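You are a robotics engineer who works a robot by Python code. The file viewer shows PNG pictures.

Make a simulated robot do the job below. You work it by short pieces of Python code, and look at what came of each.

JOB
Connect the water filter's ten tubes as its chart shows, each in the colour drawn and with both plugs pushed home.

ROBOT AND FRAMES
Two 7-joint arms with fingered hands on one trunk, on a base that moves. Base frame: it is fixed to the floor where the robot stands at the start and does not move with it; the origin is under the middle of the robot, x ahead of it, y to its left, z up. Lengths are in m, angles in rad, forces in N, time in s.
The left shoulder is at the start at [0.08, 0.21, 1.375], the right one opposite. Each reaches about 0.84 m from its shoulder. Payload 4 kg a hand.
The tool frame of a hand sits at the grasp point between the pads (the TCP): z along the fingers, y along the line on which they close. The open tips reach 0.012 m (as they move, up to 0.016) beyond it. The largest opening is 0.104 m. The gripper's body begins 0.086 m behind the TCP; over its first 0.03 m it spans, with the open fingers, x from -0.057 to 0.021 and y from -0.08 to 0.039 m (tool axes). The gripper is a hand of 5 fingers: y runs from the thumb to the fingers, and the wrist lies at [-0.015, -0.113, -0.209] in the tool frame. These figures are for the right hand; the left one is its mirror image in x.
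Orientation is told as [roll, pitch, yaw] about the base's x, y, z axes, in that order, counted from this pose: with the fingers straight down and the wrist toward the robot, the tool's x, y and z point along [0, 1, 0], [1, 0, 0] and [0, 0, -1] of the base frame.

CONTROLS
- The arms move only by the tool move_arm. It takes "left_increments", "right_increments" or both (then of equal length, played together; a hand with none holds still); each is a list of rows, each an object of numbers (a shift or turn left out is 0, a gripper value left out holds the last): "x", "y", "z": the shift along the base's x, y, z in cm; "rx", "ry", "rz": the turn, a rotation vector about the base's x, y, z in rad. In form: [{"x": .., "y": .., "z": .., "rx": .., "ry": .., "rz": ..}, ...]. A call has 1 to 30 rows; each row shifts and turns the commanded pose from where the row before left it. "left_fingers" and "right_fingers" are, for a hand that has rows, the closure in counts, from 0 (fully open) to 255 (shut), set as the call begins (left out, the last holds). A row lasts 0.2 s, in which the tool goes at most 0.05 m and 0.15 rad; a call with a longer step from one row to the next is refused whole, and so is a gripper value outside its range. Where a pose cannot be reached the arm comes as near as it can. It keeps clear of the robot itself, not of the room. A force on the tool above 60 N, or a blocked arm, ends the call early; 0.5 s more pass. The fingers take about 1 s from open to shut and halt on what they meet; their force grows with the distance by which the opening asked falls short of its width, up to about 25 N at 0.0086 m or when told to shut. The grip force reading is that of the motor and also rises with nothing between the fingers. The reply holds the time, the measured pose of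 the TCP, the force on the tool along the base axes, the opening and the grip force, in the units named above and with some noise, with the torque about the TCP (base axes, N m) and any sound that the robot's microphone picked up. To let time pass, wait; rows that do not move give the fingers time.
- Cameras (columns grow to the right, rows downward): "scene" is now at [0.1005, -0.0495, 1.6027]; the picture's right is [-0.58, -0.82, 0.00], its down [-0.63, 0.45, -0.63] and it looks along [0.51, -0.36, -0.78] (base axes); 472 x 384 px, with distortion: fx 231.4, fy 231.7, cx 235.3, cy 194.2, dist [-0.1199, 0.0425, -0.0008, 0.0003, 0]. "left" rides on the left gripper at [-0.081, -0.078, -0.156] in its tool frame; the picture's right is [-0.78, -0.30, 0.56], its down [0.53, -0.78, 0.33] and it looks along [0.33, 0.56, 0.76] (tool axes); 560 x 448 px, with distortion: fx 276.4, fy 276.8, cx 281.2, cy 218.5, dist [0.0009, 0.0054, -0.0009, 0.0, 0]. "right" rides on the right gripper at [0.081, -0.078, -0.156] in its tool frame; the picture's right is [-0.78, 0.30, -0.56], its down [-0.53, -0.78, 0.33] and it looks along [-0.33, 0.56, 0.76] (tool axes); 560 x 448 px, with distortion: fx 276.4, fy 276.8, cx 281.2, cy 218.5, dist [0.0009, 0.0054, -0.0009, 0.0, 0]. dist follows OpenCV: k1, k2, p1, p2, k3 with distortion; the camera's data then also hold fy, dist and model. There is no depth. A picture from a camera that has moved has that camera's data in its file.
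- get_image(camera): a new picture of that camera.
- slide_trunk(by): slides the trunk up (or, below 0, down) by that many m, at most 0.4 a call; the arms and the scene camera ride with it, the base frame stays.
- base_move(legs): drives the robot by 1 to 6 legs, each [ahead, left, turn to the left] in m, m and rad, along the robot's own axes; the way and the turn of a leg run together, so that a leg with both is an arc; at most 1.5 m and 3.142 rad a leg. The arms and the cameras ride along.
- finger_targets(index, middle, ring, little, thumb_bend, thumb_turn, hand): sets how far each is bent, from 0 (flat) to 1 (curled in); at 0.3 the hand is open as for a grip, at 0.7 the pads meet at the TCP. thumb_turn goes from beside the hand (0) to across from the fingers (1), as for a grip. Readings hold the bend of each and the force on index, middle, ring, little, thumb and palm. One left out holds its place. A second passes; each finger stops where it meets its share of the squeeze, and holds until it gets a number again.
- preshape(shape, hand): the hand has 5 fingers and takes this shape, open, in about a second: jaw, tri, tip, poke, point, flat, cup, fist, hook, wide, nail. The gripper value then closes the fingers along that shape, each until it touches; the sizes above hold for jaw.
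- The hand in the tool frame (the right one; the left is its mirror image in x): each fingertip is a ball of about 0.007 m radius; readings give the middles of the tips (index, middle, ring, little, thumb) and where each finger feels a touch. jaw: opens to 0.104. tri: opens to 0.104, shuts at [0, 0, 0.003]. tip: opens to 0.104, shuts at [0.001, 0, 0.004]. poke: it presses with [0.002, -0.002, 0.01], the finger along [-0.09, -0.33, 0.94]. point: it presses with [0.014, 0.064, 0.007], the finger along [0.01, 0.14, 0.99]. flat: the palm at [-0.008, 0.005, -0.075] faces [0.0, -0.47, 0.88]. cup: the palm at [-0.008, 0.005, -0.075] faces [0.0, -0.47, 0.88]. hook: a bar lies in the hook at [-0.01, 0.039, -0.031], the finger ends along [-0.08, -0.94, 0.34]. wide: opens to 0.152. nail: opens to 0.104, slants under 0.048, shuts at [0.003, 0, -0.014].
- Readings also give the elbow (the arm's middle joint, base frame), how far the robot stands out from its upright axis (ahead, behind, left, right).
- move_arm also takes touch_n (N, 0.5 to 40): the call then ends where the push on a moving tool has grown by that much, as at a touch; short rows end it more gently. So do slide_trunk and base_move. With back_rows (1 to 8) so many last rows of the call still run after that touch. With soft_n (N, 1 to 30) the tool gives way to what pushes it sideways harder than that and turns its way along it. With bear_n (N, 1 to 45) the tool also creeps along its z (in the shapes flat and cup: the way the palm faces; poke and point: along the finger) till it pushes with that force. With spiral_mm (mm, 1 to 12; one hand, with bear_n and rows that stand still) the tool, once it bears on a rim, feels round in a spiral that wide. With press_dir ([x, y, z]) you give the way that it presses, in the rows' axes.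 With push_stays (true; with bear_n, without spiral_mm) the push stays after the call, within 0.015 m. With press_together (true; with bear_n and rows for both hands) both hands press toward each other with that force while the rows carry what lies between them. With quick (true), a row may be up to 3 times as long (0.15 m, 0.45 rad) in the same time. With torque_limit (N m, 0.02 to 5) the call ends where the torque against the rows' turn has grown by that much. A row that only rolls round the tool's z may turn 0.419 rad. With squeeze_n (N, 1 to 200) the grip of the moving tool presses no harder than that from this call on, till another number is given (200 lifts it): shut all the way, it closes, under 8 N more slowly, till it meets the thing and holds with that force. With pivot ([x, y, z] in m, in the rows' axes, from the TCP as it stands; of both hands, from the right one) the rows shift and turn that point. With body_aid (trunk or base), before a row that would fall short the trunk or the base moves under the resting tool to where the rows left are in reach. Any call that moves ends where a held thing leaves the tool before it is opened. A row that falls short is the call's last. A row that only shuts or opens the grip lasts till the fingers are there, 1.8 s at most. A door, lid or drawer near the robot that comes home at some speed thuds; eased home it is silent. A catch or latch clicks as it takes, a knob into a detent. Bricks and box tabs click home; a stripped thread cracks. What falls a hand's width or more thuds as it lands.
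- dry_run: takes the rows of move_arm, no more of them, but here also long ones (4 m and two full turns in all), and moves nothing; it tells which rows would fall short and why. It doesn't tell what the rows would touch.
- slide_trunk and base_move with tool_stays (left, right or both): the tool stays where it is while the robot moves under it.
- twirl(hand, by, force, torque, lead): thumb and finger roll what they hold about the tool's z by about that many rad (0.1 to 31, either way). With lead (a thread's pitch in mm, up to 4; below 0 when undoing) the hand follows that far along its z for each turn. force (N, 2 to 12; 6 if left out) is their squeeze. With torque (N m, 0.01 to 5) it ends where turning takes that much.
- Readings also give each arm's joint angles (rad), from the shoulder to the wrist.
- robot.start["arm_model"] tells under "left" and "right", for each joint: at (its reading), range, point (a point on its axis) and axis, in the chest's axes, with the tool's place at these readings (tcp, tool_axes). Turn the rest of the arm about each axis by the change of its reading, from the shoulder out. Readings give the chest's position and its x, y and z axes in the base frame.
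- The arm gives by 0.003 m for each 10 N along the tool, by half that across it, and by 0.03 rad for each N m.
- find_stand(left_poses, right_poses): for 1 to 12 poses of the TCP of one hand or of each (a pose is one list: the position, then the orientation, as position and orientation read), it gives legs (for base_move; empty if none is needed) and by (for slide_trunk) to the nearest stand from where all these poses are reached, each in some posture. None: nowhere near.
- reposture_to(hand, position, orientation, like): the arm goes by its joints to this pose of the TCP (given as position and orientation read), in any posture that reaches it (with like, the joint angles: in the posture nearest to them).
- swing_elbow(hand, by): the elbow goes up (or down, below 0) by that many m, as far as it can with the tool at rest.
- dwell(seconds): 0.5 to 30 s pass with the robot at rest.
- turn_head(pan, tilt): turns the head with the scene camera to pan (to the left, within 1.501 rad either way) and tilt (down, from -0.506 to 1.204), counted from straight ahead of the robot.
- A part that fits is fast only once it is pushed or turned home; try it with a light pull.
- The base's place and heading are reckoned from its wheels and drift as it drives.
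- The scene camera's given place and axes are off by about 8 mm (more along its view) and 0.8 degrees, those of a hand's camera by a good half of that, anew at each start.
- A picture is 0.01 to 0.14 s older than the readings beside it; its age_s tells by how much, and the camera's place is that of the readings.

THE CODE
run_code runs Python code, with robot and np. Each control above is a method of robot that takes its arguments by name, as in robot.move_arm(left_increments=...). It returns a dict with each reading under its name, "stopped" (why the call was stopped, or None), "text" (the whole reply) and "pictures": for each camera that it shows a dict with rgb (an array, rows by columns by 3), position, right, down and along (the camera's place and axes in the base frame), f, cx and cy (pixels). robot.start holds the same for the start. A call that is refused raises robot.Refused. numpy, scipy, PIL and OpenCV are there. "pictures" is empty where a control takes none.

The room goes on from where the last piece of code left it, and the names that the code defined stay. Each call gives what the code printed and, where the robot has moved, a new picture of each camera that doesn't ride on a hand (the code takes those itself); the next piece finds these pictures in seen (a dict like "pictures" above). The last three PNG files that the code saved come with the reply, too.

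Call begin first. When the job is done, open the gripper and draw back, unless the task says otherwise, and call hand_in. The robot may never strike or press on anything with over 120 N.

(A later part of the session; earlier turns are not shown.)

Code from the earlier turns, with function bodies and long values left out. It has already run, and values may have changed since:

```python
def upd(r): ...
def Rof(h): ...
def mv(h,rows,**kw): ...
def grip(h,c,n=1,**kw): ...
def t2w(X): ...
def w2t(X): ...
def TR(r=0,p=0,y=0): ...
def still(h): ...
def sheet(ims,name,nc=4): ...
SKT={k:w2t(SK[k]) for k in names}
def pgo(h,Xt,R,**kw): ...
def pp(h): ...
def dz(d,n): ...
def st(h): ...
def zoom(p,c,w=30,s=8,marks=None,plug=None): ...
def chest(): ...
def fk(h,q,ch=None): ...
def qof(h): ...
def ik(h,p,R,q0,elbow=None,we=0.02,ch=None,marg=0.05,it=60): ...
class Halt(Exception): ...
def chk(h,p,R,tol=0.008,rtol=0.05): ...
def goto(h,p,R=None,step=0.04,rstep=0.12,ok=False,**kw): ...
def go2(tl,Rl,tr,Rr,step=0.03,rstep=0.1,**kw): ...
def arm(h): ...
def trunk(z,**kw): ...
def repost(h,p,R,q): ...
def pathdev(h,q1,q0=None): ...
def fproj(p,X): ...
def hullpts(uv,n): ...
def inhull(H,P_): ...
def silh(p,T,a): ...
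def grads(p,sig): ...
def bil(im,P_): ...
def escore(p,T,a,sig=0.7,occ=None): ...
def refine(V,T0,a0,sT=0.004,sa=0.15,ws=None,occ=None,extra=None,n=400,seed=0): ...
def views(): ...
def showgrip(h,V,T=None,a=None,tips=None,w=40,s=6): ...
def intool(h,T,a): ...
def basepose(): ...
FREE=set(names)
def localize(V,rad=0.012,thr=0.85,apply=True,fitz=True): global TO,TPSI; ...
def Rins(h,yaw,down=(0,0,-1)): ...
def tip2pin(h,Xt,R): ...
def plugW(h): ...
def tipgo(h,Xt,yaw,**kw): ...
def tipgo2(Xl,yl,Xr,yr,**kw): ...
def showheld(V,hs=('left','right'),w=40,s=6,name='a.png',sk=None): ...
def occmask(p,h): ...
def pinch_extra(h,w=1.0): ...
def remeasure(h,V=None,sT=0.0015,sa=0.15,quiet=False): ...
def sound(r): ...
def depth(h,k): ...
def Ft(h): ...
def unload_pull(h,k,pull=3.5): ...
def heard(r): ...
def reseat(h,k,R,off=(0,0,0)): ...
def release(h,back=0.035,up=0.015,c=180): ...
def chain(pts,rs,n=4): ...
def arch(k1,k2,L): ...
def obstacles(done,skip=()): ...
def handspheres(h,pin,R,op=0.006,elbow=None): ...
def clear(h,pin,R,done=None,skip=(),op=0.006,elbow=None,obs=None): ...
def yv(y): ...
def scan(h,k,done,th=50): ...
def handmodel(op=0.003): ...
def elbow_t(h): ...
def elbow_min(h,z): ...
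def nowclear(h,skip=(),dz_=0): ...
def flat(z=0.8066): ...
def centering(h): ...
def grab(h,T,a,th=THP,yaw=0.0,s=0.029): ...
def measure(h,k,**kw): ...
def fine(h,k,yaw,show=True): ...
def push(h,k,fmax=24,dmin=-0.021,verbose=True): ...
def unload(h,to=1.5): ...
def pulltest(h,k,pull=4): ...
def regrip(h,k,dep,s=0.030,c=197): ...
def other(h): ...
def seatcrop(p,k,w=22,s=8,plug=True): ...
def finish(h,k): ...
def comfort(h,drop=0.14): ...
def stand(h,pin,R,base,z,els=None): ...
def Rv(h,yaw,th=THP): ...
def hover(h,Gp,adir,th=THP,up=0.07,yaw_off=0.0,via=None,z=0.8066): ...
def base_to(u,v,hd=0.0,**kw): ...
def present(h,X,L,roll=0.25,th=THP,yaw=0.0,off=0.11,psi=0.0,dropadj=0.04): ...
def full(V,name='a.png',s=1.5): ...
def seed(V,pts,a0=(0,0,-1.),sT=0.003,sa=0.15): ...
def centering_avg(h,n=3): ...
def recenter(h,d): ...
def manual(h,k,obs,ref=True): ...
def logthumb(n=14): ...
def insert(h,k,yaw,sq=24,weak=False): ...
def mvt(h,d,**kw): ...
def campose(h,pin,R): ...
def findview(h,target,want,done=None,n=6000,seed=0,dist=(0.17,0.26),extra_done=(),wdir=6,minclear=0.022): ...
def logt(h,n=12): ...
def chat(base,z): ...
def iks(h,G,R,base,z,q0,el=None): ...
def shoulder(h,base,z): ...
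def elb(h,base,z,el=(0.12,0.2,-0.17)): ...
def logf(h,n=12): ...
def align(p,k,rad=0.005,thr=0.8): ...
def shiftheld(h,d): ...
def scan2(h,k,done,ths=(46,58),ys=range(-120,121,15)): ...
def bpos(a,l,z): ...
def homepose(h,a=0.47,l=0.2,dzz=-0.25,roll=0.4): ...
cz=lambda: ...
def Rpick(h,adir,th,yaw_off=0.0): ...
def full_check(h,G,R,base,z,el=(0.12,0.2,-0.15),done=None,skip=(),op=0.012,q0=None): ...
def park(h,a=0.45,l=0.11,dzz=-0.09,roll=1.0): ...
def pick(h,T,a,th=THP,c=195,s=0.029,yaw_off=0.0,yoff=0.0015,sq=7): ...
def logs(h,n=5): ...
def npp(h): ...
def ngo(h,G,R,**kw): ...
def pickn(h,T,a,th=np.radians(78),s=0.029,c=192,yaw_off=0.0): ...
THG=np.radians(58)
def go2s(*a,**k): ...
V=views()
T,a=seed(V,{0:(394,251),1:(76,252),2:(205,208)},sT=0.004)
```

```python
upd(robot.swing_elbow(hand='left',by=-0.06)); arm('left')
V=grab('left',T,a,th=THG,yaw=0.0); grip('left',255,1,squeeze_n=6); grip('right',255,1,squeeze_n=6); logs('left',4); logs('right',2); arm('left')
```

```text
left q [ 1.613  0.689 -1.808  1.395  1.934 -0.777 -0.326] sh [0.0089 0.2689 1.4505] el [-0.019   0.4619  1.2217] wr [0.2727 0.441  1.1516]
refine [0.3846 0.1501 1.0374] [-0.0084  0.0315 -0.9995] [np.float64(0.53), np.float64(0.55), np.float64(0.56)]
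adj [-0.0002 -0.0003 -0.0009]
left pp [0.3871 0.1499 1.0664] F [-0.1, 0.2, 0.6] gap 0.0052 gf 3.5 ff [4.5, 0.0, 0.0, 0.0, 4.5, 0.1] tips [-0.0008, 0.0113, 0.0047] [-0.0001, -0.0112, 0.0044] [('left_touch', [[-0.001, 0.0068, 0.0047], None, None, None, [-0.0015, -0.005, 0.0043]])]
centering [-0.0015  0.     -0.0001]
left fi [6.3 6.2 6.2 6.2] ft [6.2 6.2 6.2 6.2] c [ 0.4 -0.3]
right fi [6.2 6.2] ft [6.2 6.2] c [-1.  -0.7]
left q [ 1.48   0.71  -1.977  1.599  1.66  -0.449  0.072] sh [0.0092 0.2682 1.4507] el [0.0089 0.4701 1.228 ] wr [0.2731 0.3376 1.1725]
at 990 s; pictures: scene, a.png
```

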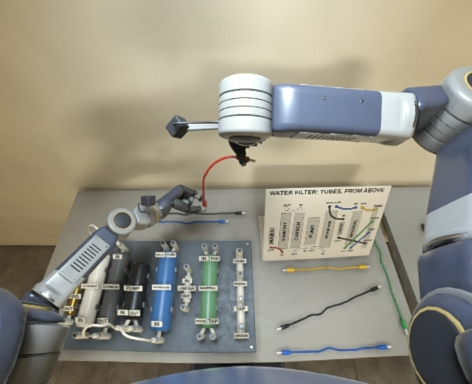

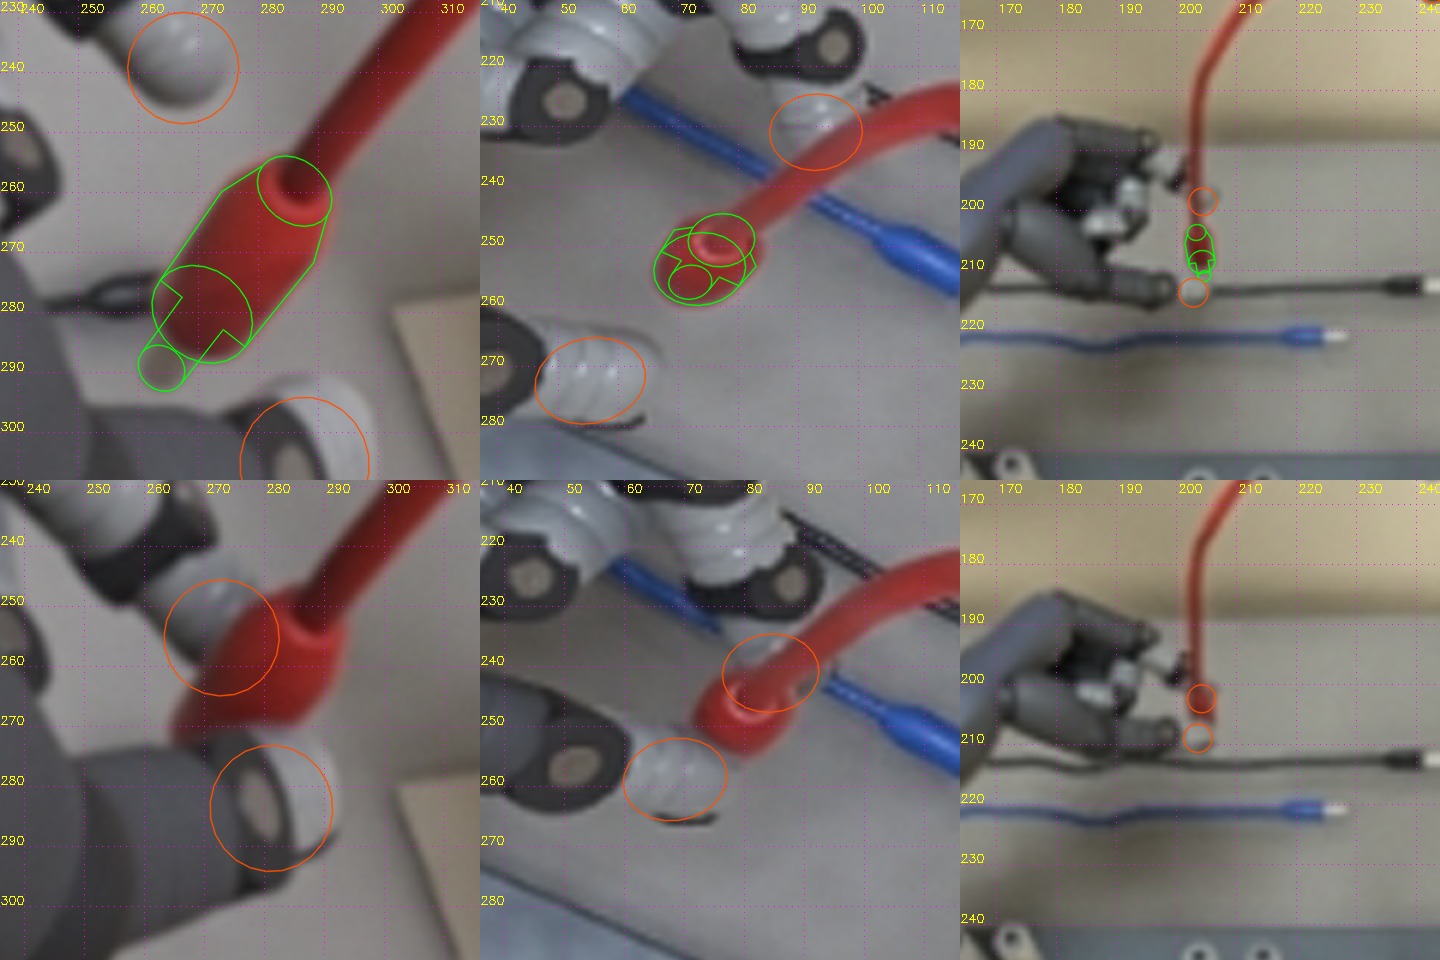

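```python
def carry(z=None,gap=0.12,a=0.45,l=0.0):
    z=z or cz()-0.29; hd=basepose()[2]
    tipgo2(bpos(a,l+gap/2,z),hd,bpos(a,l-gap/2,z),hd,step=0.02,rstep=0.07)
carry(1.14); comfort('left',0.15); comfort('right',0.15); arm('left'); arm('right'); logs('left',2); logs('right',2)
V=views(); remeasure('left',V); remeasure('right',V); showheld(V[:2])
for base in [(-0.40,0.98,-0.75),(-0.36,0.95,-0.8)]:
  for z in (1.25,):
    full_check('left',SKT['mainsOUT']+[0,0,0.014],Rv('left',np.radians(-35),THG),base,z,skip=['mainsOUT'],el=(0.1,0.2,-0.18))
    full_check('right',np.array([-0.01,0.545,0.95]),Rv('right',np.radians(-40),THG),base,z,el=(0.1,0.2,-0.18))
    full_check('right',SKT['sedIN']+[0,0,0.014],Rv('right',np.radians(-70),THG),base,z,skip=['sedIN'],el=(0.1,0.2,-0.18))
```

```text
left q [ 1.304  0.993 -1.946  1.883  1.236 -0.326  0.871] sh [0.0096 0.2673 1.4511] el [0.0586 0.5182 1.2931] wr [0.2704 0.3062 1.2681]
right q [ 1.264  1.117 -2.025  1.899  1.1   -0.19   1.073] sh [ 0.0101 -0.1527  1.4515] el [ 0.0759 -0.4189  1.3281] wr [ 0.2658 -0.1933  1.269 ]
left fi [6.3 6.2] ft [6.3 6.2] c [ 1.4 -0.7]
right fi [6.1 6. ] ft [6.2 6.1] c [-0.3 -0. ]
refine [0.3864 0.1144 1.1434] [ 0.019   0.0138 -0.9997] [np.float64(0.39), np.float64(0.5)]
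left tip [0.0218 0.0019 0.0186] axis [0.8628 0.0341 0.5044] theta 59.7 s_grip 0.0266 off [ 0.0006 -0.0008 -0.001 ]
refine [ 0.3832 -0.0073  1.1428] [ 0.0255 -0.0454 -0.9986] [np.float64(0.48), np.float64(0.5)]
right tip [-0.0244  0.0004  0.0164] axis [-0.8739  0.0126  0.4859] theta 60.9 s_grip 0.0281 off [ 0.0004 -0.0014  0.0008]
left [-0.4   0.98 -0.75] 1.25 [ 0.89  0.86 -1.66  1.3   1.55 -0.25  0.5 ] e0.000 m0.90 el [0.03 1.13 1.06] wr [0.09 0.85 1.  ] (0.039, 'index', 'filter')
right [-0.4   0.98 -0.75] 1.25 [ 0.84  0.9  -1.47  1.32  1.72 -0.54  0.28] e0.000 m1.02 el [-0.51  0.54  1.06] wr [-0.22  0.47  1.05] (0.035, 'index', 'arch carbOUT')
right [-0.4   0.98 -0.75] 1.25 [ 0.66  0.81 -1.67  1.38 -0.2  -0.5   2.39] e0.000 m0.61 el [-0.47  0.56  1.04] wr [-0.18  0.6   1.  ] (0.021, 'index', 'plug carbOUT')
left [-0.36  0.95 -0.8 ] 1.25 [ 1.13  0.9  -1.91  1.54  1.06 -0.16  1.02] e0.000 m0.66 el [0.07 1.14 1.07] wr [0.09 0.85 1.  ] (0.039, 'index', 'filter')
right [-0.36  0.95 -0.8 ] 1.25 [ 0.94  0.89 -1.6   1.48  1.64 -0.5   0.37] e0.000 m0.93 el [-0.51  0.52  1.06] wr [-0.22  0.47  1.05] (0.035, 'index', 'arch carbOUT')
right [-0.36  0.95 -0.8 ] 1.25 [ 0.73  0.79 -1.81  1.52 -0.29 -0.57  2.46] e0.000 m0.54 el [-0.47  0.53  1.04] wr [-0.18  0.6   1.  ] (0.021, 'index', 'plug carbOUT')
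at 996 s; pictures: scene, a.png
```

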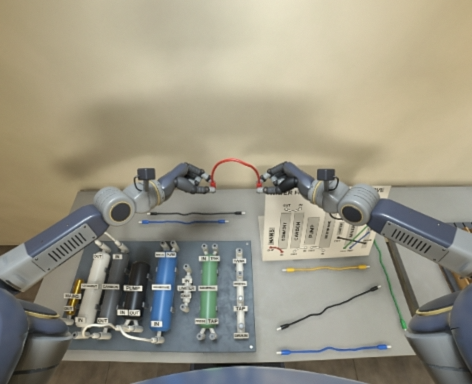

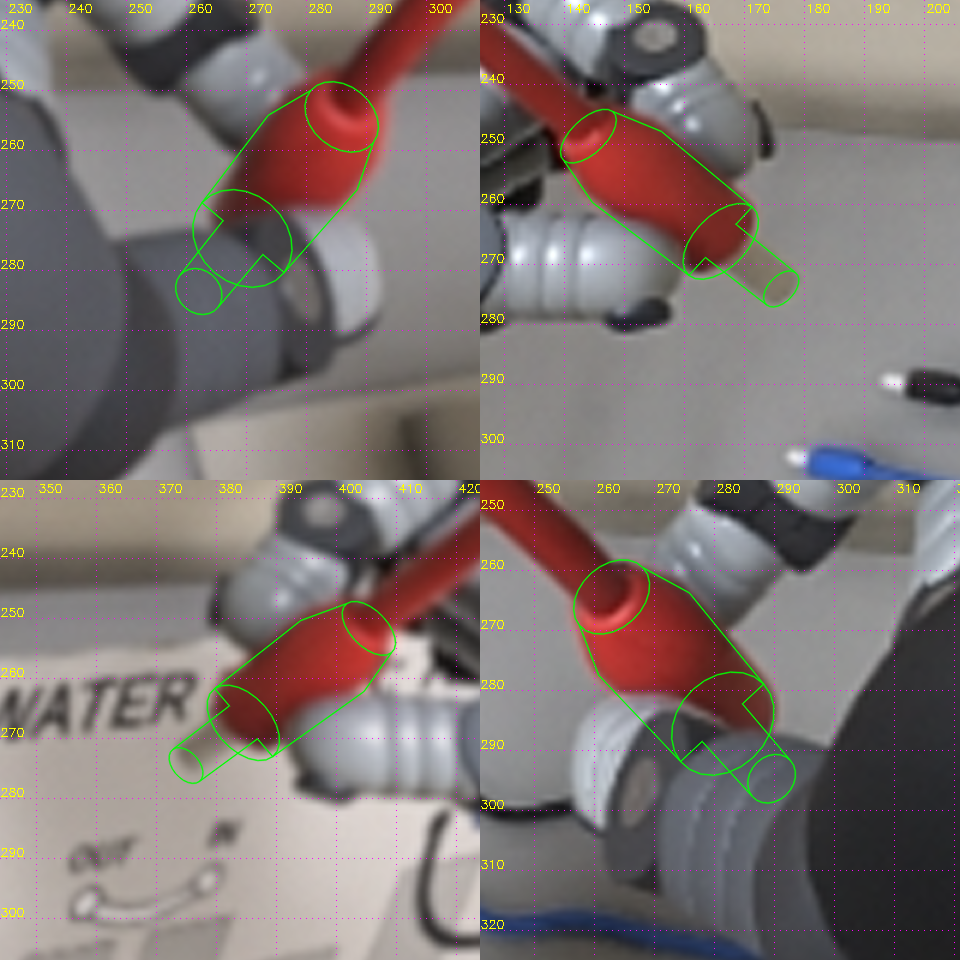

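```python
comfort('left',0.22); comfort('right',0.22); arm('left'); arm('right')
base_to(-0.45,0.05,0.0); base_to(-0.40,0.98,0.0); base_to(-0.40,0.98,-0.75); logs('left',2); logs('right',2)
V=views(); localize(V,rad=0.02); print(basepose(),pp('left'),pp('right')); full(V)
```

```text
left q [ 1.407  0.744 -1.82   1.883  1.225 -0.576  0.672] sh [0.009  0.2678 1.4496] el [0.0235 0.4747 1.2319] wr [0.2703 0.3066 1.2673]
right q [ 1.436  0.74  -1.838  1.899  1.22  -0.567  0.641] sh [ 0.0096 -0.1522  1.4501] el [ 0.0185 -0.3592  1.2324] wr [ 0.2658 -0.192   1.2682]
base [-0.462  0.053  0.   ]
base [-0.397  0.99  -0.002]
base [-0.402  0.984 -0.757]
left fi [6.2 6.1] ft [6.2 6.2] c [0.9 1.6]
right fi [5.3 5.8] ft [5.4 5.8] c [-0.5 -1. ]
loc n 11 d [-0.0114  0.0092 -0.0004 -0.0068] med 0.09 max 0.15 TOz -0.0005
(np.float64(-0.3934182582719183), np.float64(0.9735979962843606), np.float64(-0.7480514504572678)) [-0.0156  0.7026  1.1711] [-0.1002  0.614   1.1706]
at 1012 s; pictures: scene, a.png
```

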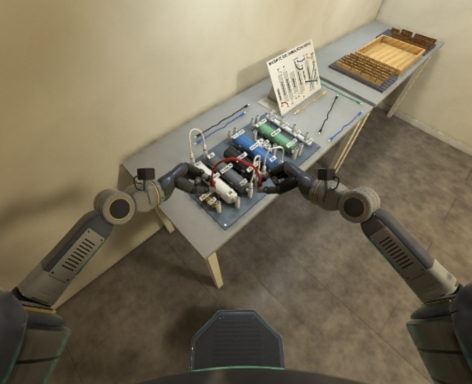

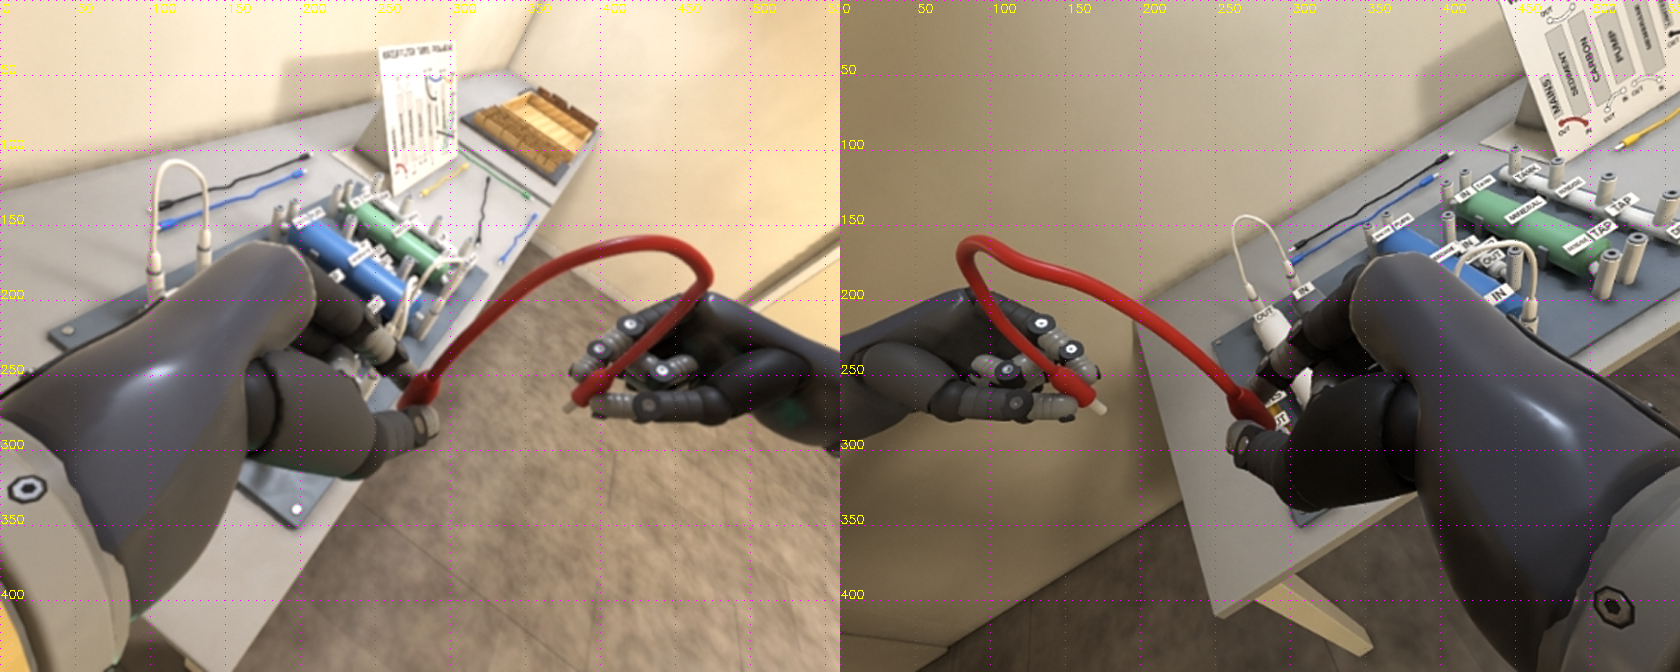

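```python
trunk(1.23); still('left'); V=views(); localize(V,rad=0.008)
k='mainsOUT'; yl=np.radians(-38); yr=np.radians(-42)
tipgo2(SKT[k]+[0,0,0.02],yl,[-0.01,0.552,0.915],yr,step=0.015,rstep=0.05); arm('left'); arm('right'); logs('left',2); logs('right',2)
V=measure('left',k,sT=0.0015,sa=0.08)
```

```text
loc n 7 d [ 0.0014 -0.0006  0.0012  0.0028] med 0.26 max 0.44 TOz 0.0007
left q [ 0.972  0.812 -1.497  1.464  1.403 -0.504  0.59 ] sh [-0.186   1.0704  1.2273] el [0.0207 1.1375 1.0195] wr [0.1101 0.8505 1.0271]
right q [ 0.937  0.817 -1.475  1.466  1.527 -0.548  0.459] sh [-0.4722  0.763   1.2278] el [-0.5174  0.5494  1.0211] wr [-0.2236  0.487   1.0337]
left fi [6.3 6.3] ft [6.3 6.2] c [-0.9  0.3]
right fi [6.  6.1] ft [6.1 6. ] c [ 1.3 -0.3]
 align left ['sedIN'] [-0.1 -0.   0.1]
 align right ['mainsOUT'] [0.7 0.7 1.1]
refine [0.0773 0.6274 0.9044] [-0.0403  0.009  -0.9991] [np.float64(0.48), np.float64(0.45)]
left tip [0.0196 0.0004 0.0171] axis [ 0.8544 -0.0064  0.5196] theta 58.7 s_grip 0.0243 off [ 0.0004  0.     -0.0006]
offset [-1.2 -0.  21.7]
at 1020 s; pictures: scene, a.png
```

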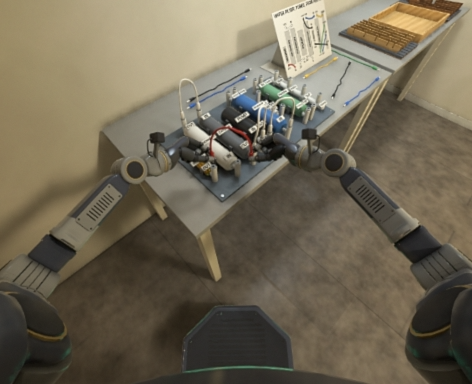

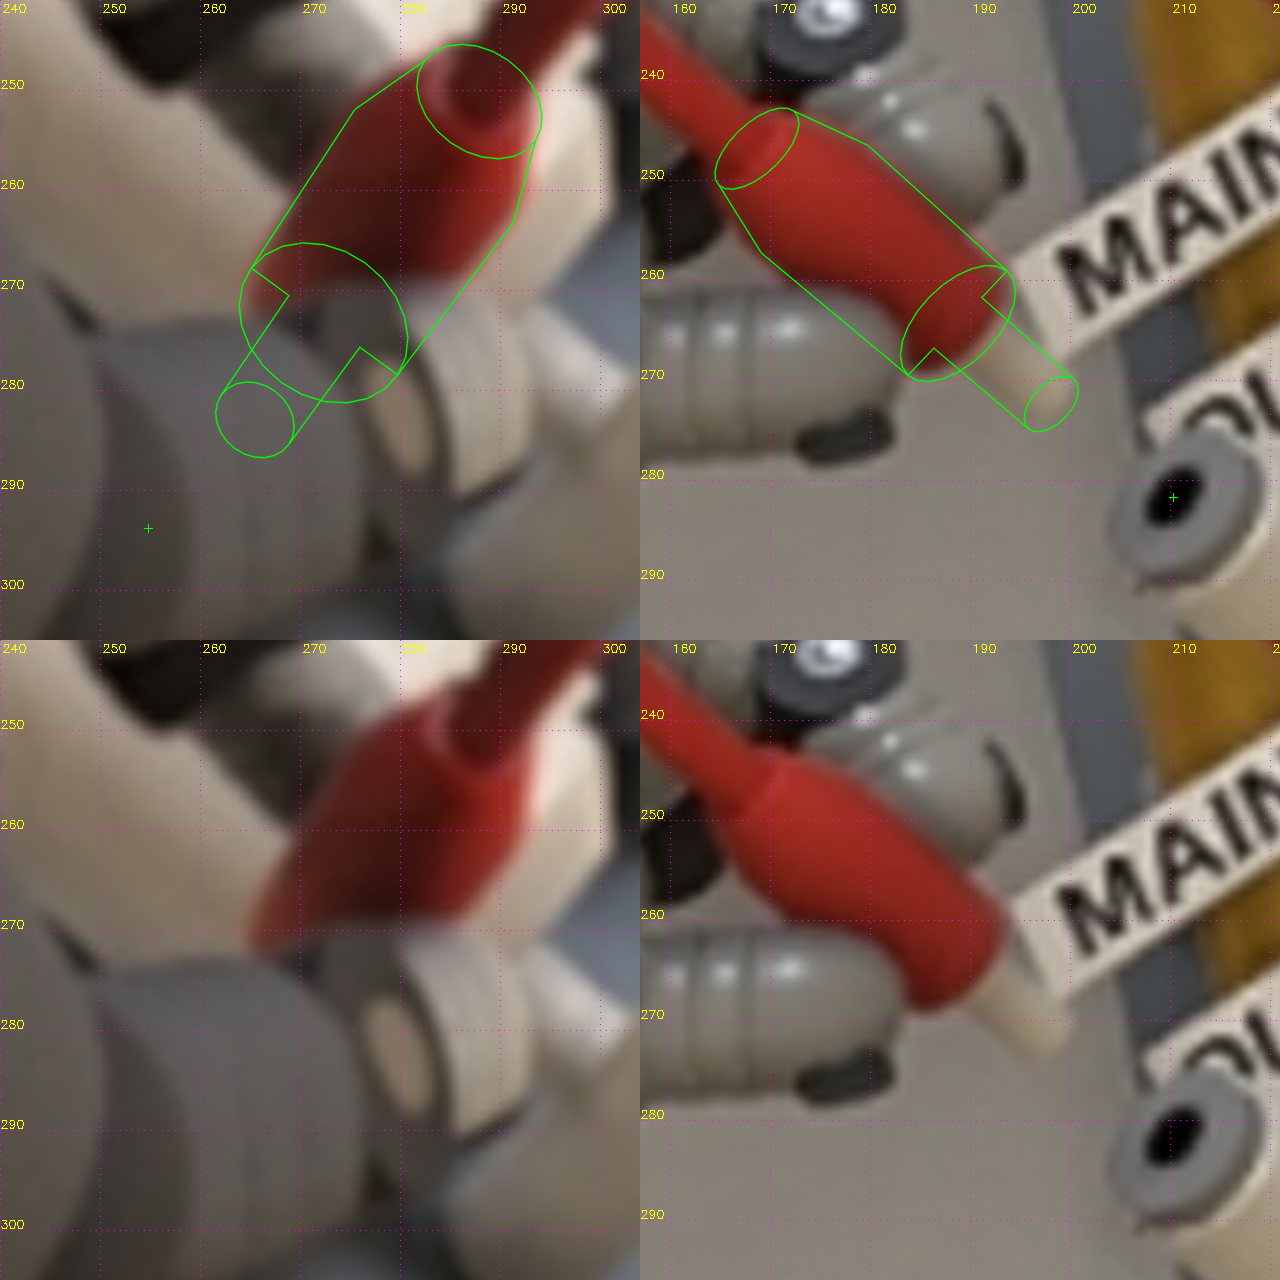

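```python
res=insert('left',k,yl); print(res); st('left'); logs('right',2)
V=views(); sheet([seatcrop(p,k) for p in V[:2]]+[seatcrop(p,k,plug=False) for p in V[:2]],'a.png',4)
```

```text
align left ['sedIN'] [ 0.7  0.2 -0.3]
 align right ['mainsOUT'] [0.7 0.6 1. ]
refine [0.0792 0.6272 0.8924] [-0.0081  0.0055 -1.    ] [np.float64(0.46), np.float64(0.47)]
left tip [0.0193 0.     0.0164] axis [ 0.8542 -0.0178  0.5196] theta 58.7 s_grip 0.0238 off [ 0.0001  0.0001 -0.0002]
offset [ 0.7 -0.2  9.7]
pre [-0.3  1.6  3.3]
push mainsOUT deep 1.1/-0 0.1/-1 -1.1/-0 -2.9/-0 -3.2/1 -4.6/3 -6.1/5 -8.3/3 | lat [-1.   1.9] [ 0.8 -0.1]
push mainsOUT snap -9.1/6 -10.5/6 -11.0/8 -12.8/10 -12.9/11 -13.6/14 -17.4/11 heard: snap | lat [0.7 0.8] [ 1.1 -2.6]
pull mainsOUT F -4.8 moved mm 1.1 depth -14.1 
push mainsOUT force -14.3/-2 -14.7/2 -16.7/6 -17.2/9 -16.5/11 -16.9/13 | lat [0.3 1. ] [ 0.  -0.9]
snap
left pp [0.0781 0.6297 0.8894] F [0.7, -2.6, 0.0] gap 0.0045 gf 23.9 ff [24.6, 0.1, 0.0, 0.0, 22.2, 0.0] tips [-0.0015, 0.0117, 0.0044] [-0.0003, -0.0102, 0.0025] [('left_touch', [[-0.0006, 0.0071, 0.0031], None, None, None, [0.0003, -0.004, 0.0031]])]
right fi [6.  6.2] ft [6.2 6.2] c [0.9 0.8]
at 1039 s; pictures: scene, a.png
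```

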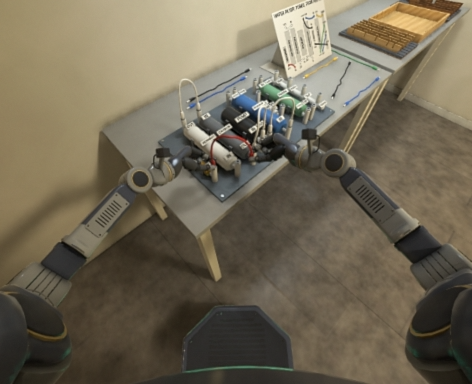

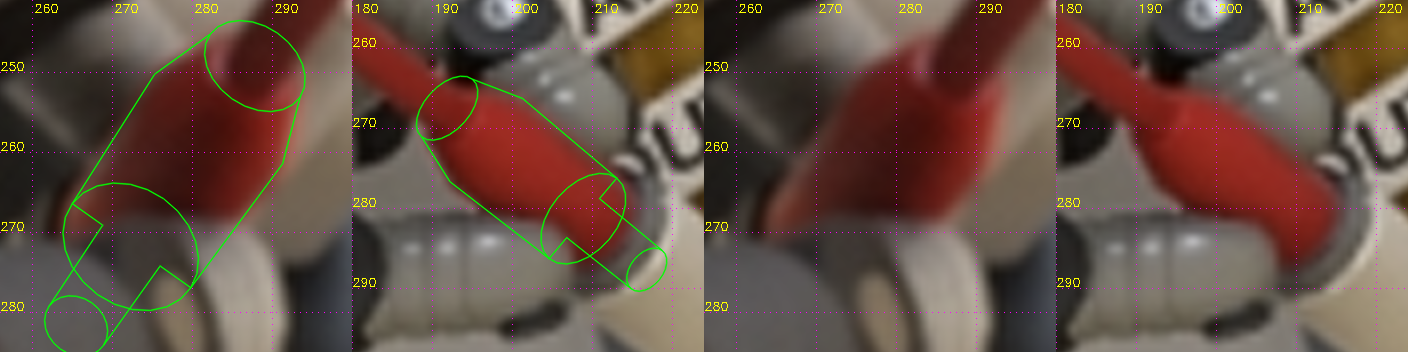

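```python
release('left',back=0.05,up=0.03); FREE.discard(k); k='sedIN'
for sd,want in [(0,[0.7,0.5,0.5]),(1,[0.55,0.65,0.5])]:
    globals()['r%d'%sd]=findview('left',SKT[k]+[0,0,0.015],want,dist=(0.2,0.3),minclear=0.025,extra_done=[('red','mainsOUT','sedIN')],seed=sd,n=12000)
print(pp('left'))
```

```text
view [0.1519 0.6513 0.8477] [-0.7666  0.5705 -0.5209] [500.5692 304.022 ] (0.027, 'curl', 'table') dir [0.643  0.5059 0.575 ]
view [0.2176 0.5991 0.9171] [-0.7868 -0.416  -1.1206] [493.7151 272.1194] (0.048, 'index', 'filter') dir [0.5528 0.6695 0.4961]
[0.1084 0.6693 0.92  ]
at 1042 s; pictures: scene
```

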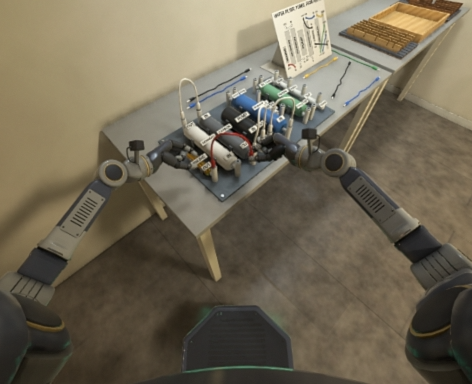

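```python
pin,Ro=r1
pgo('left',pin+[-0.02,0.03,0.035],Ro,step=0.02,rstep=0.07); pgo('left',pin+[0,0,0.005],Ro,step=0.02); arm('left')
yr=np.radians(-68)
tipgo('right',SKT[k]+[0,0,0.018],yr,step=0.012,rstep=0.05); arm('right'); logs('right',2)
V=measure('right',k,sT=0.0015,sa=0.08)
```

```text
left q [ 0.389  1.079 -0.862  0.311  2.169 -1.098 -1.009] sh [-0.1862  1.0704  1.2268] el [0.0605 0.9935 1.0732] wr [0.2931 0.8158 1.0043]
right q [ 0.627  0.422 -1.131  1.569  0.206 -0.59   1.456] sh [-0.4724  0.7639  1.2273] el [-0.4685  0.6475  0.9502] wr [-0.181   0.5933  1.0198]
right fi [5.8 5.8] ft [5.7 5.9] c [ 0.2 -0.1]
 align left ['sedIN'] [-1.4  0.6  0.7]
 align right none
refine [0.0406 0.5597 0.9016] [-0.0071  0.0148 -0.9999] [np.float64(0.39), np.float64(0.48)]
right tip [-0.0237  0.0001  0.0176] axis [-0.8753 -0.0004  0.4836] theta 61.1 s_grip 0.0279 off [-0.0004 -0.0021 -0.0008]
offset [-0.1  2.3 18.9]
at 1049 s; pictures: scene, a.png
```

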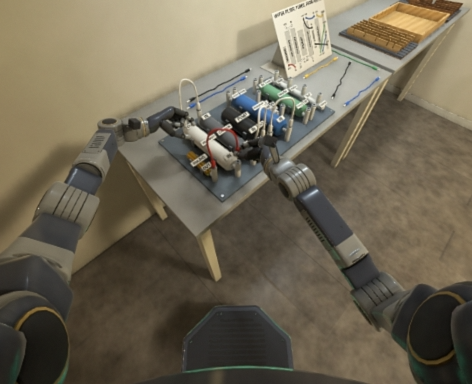

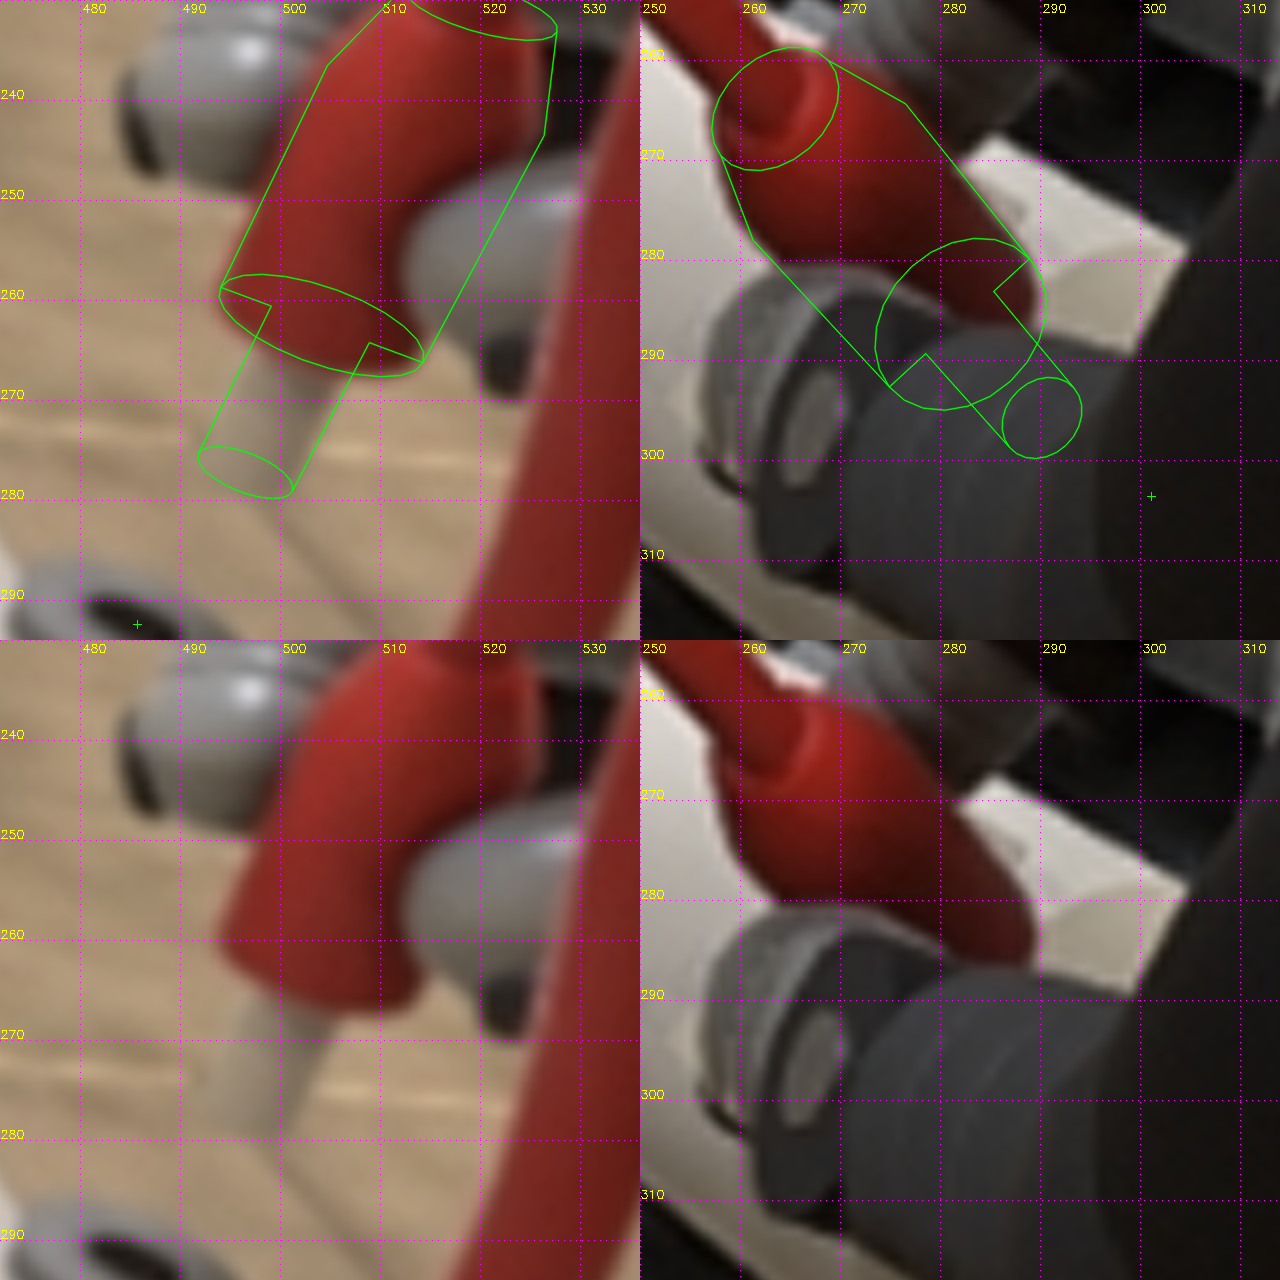

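```python
res=insert('right',k,yr); print(res); st('right')
V=views(); sheet([seatcrop(p,k) for p in V[:2]]+[seatcrop(p,k,plug=False) for p in V[:2]],'a.png',4)
```

```text
align left ['sedIN'] [-0.8  0.   0.7]
 align right none
refine [0.0429 0.5572 0.8915] [ 0.0115 -0.0004 -0.9999] [np.float64(0.39), np.float64(0.44)]
right tip [-0.0231  0.      0.0178] axis [-0.8726  0.0027  0.4884] theta 60.8 s_grip 0.0276 off [-0.0006 -0.0019 -0.001 ]
offset [ 2.2 -0.2  8.8]
pre [-1.2 -2.1  4.2]
push sedIN rim 1.6/-0 -0.1/0 -0.6/2 0.4/4 | lat [ 0.3 -1. ] [0.4 0. ]
rim
right pp [0.0401 0.5561 0.9107] F [0.4, -0.1, 4.5] gap 0.0065 gf 5.8 ff [6.7, 0.0, 0.0, 0.0, 6.5, 0.0] tips [0.0003, 0.0098, 0.0038] [0.0, -0.012, 0.0028] [('right_touch', [[0.0014, 0.006, 0.004], None, None, None, [0.0001, -0.007, 0.003]])]
at 1053 s; pictures: scene, a.png
```

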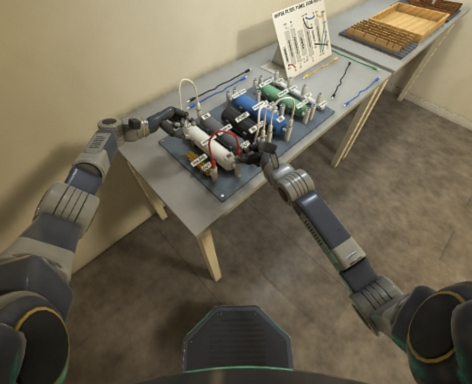

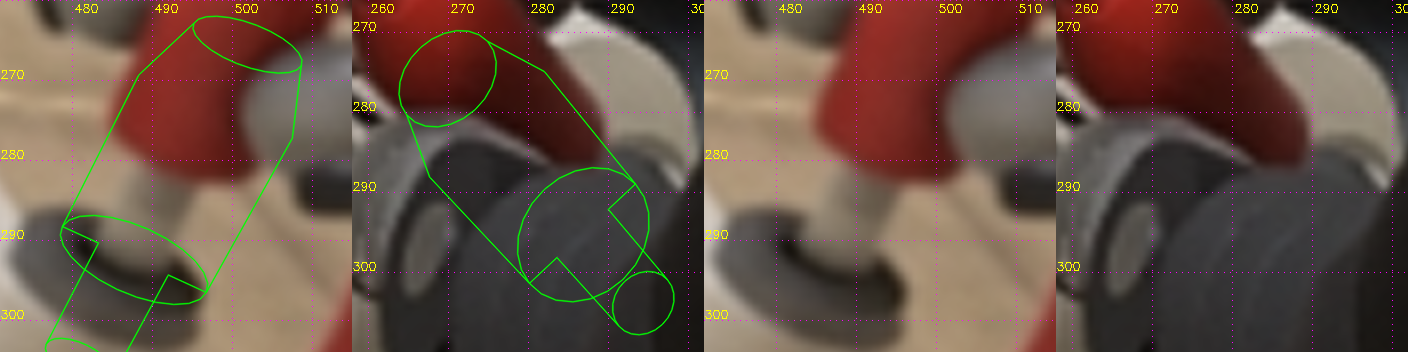

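```python
def rimfit(h,k,V=None):
    V=V or views(); o=0 if h=='right' else 1; p=align(V[o],k); T,a=plugW(h); zs=t2w(SKT[k])[2]; a0=a.copy(); T=T.copy(); T[2]=zs
    T,a=refine([p],T,a,sT=0.0015,sa=0.04,occ=[occmask(p,h)],extra=lambda T,a:0.05*((T[2]-zs)/0.0003)**2,n=400)
    d=w2t(T)-SKT[k]; print('rim offset',np.round(d*1000,1))
    c=fproj(p,(T-a*0.012)[None])[0]; sheet([zoom(p,c,26,12,plug=(T,a),marks=[t2w(SKT[k])]),zoom(p,c,26,12)],'b.png',2)
    return d
def retry(h,k,d,sq=24):
    mv(h,dz(0.002,2)); mvt(h,[-d[0],-d[1],0]); 
    dd=depth(h,k); shiftheld(h,-dd*[1,1,0])
    res=push(h,k,fmax=6,dmin=-0.007)
    if res in('rim','stopped'): return res
    if res!='snap': grip(h,255,1,squeeze_n=sq); res=push(h,k)
    if res=='snap': finish(h,k)
    return res
d=rimfit('right',k,V)
```

```text
align left none
  reuse [-0.8  0.   0.7]
refine [0.0393 0.556  0.8827] [-0.0348  0.0002 -0.9994] [np.float64(0.45)]
rim offset [-1.4 -1.4  0. ]
at 1053 s; pictures: b.png
```

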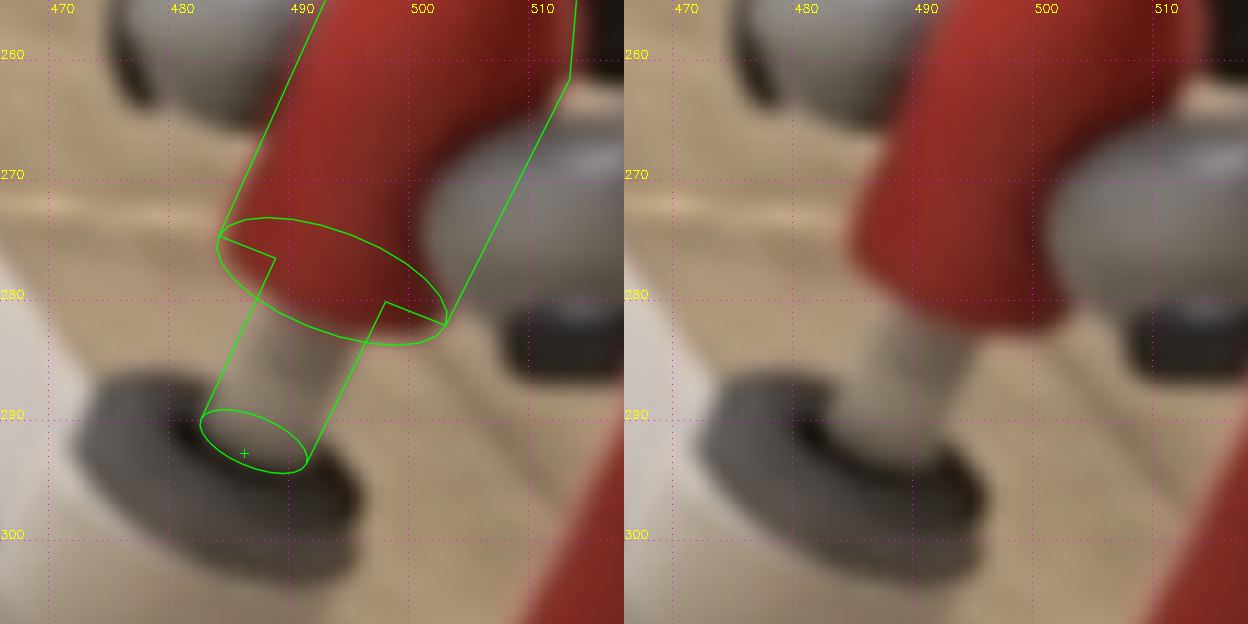

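```python
res=retry('right',k,d); print(res); st('right')
V=views(); sheet([seatcrop(p,k) for p in V[:2]]+[seatcrop(p,k,plug=False) for p in V[:2]],'a.png',4)
```

```text
push sedIN deep 0.6/-1 -1.5/0 -3.1/1 -3.8/2 -5.2/4 -5.8/5 -7.9/4 | lat [-0.3  1.1] [ 0.6 -0.8]
push sedIN snap -9.6/6 -10.2/7 -10.9/9 -13.1/10 -12.4/11 -13.3/13 -17.3/9 heard: snap | lat [-0.  -0.3] [-0.9 -1. ]
pull sedIN F -6.0 moved mm 1.4 depth -14.2 
push sedIN force -14.4/-3 -15.2/1 -15.5/4 -15.7/6 -17.9/10 -18.3/11 -17.1/12 -17.5/15 | lat [1.6 0. ] [ 0.1 -0.6]
snap
right pp [0.041  0.5561 0.8947] F [1.5, -2.3, 1.2] gap 0.0055 gf 24.0 ff [24.9, 0.0, 0.0, 0.0, 22.7, 0.0] tips [0.0013, 0.0092, 0.0031] [0.0001, -0.0114, 0.0028] [('right_touch', [[0.0011, 0.0061, 0.0045], None, None, None, [0.0001, -0.0069, 0.0025]])]
at 1069 s; pictures: scene, a.png
```

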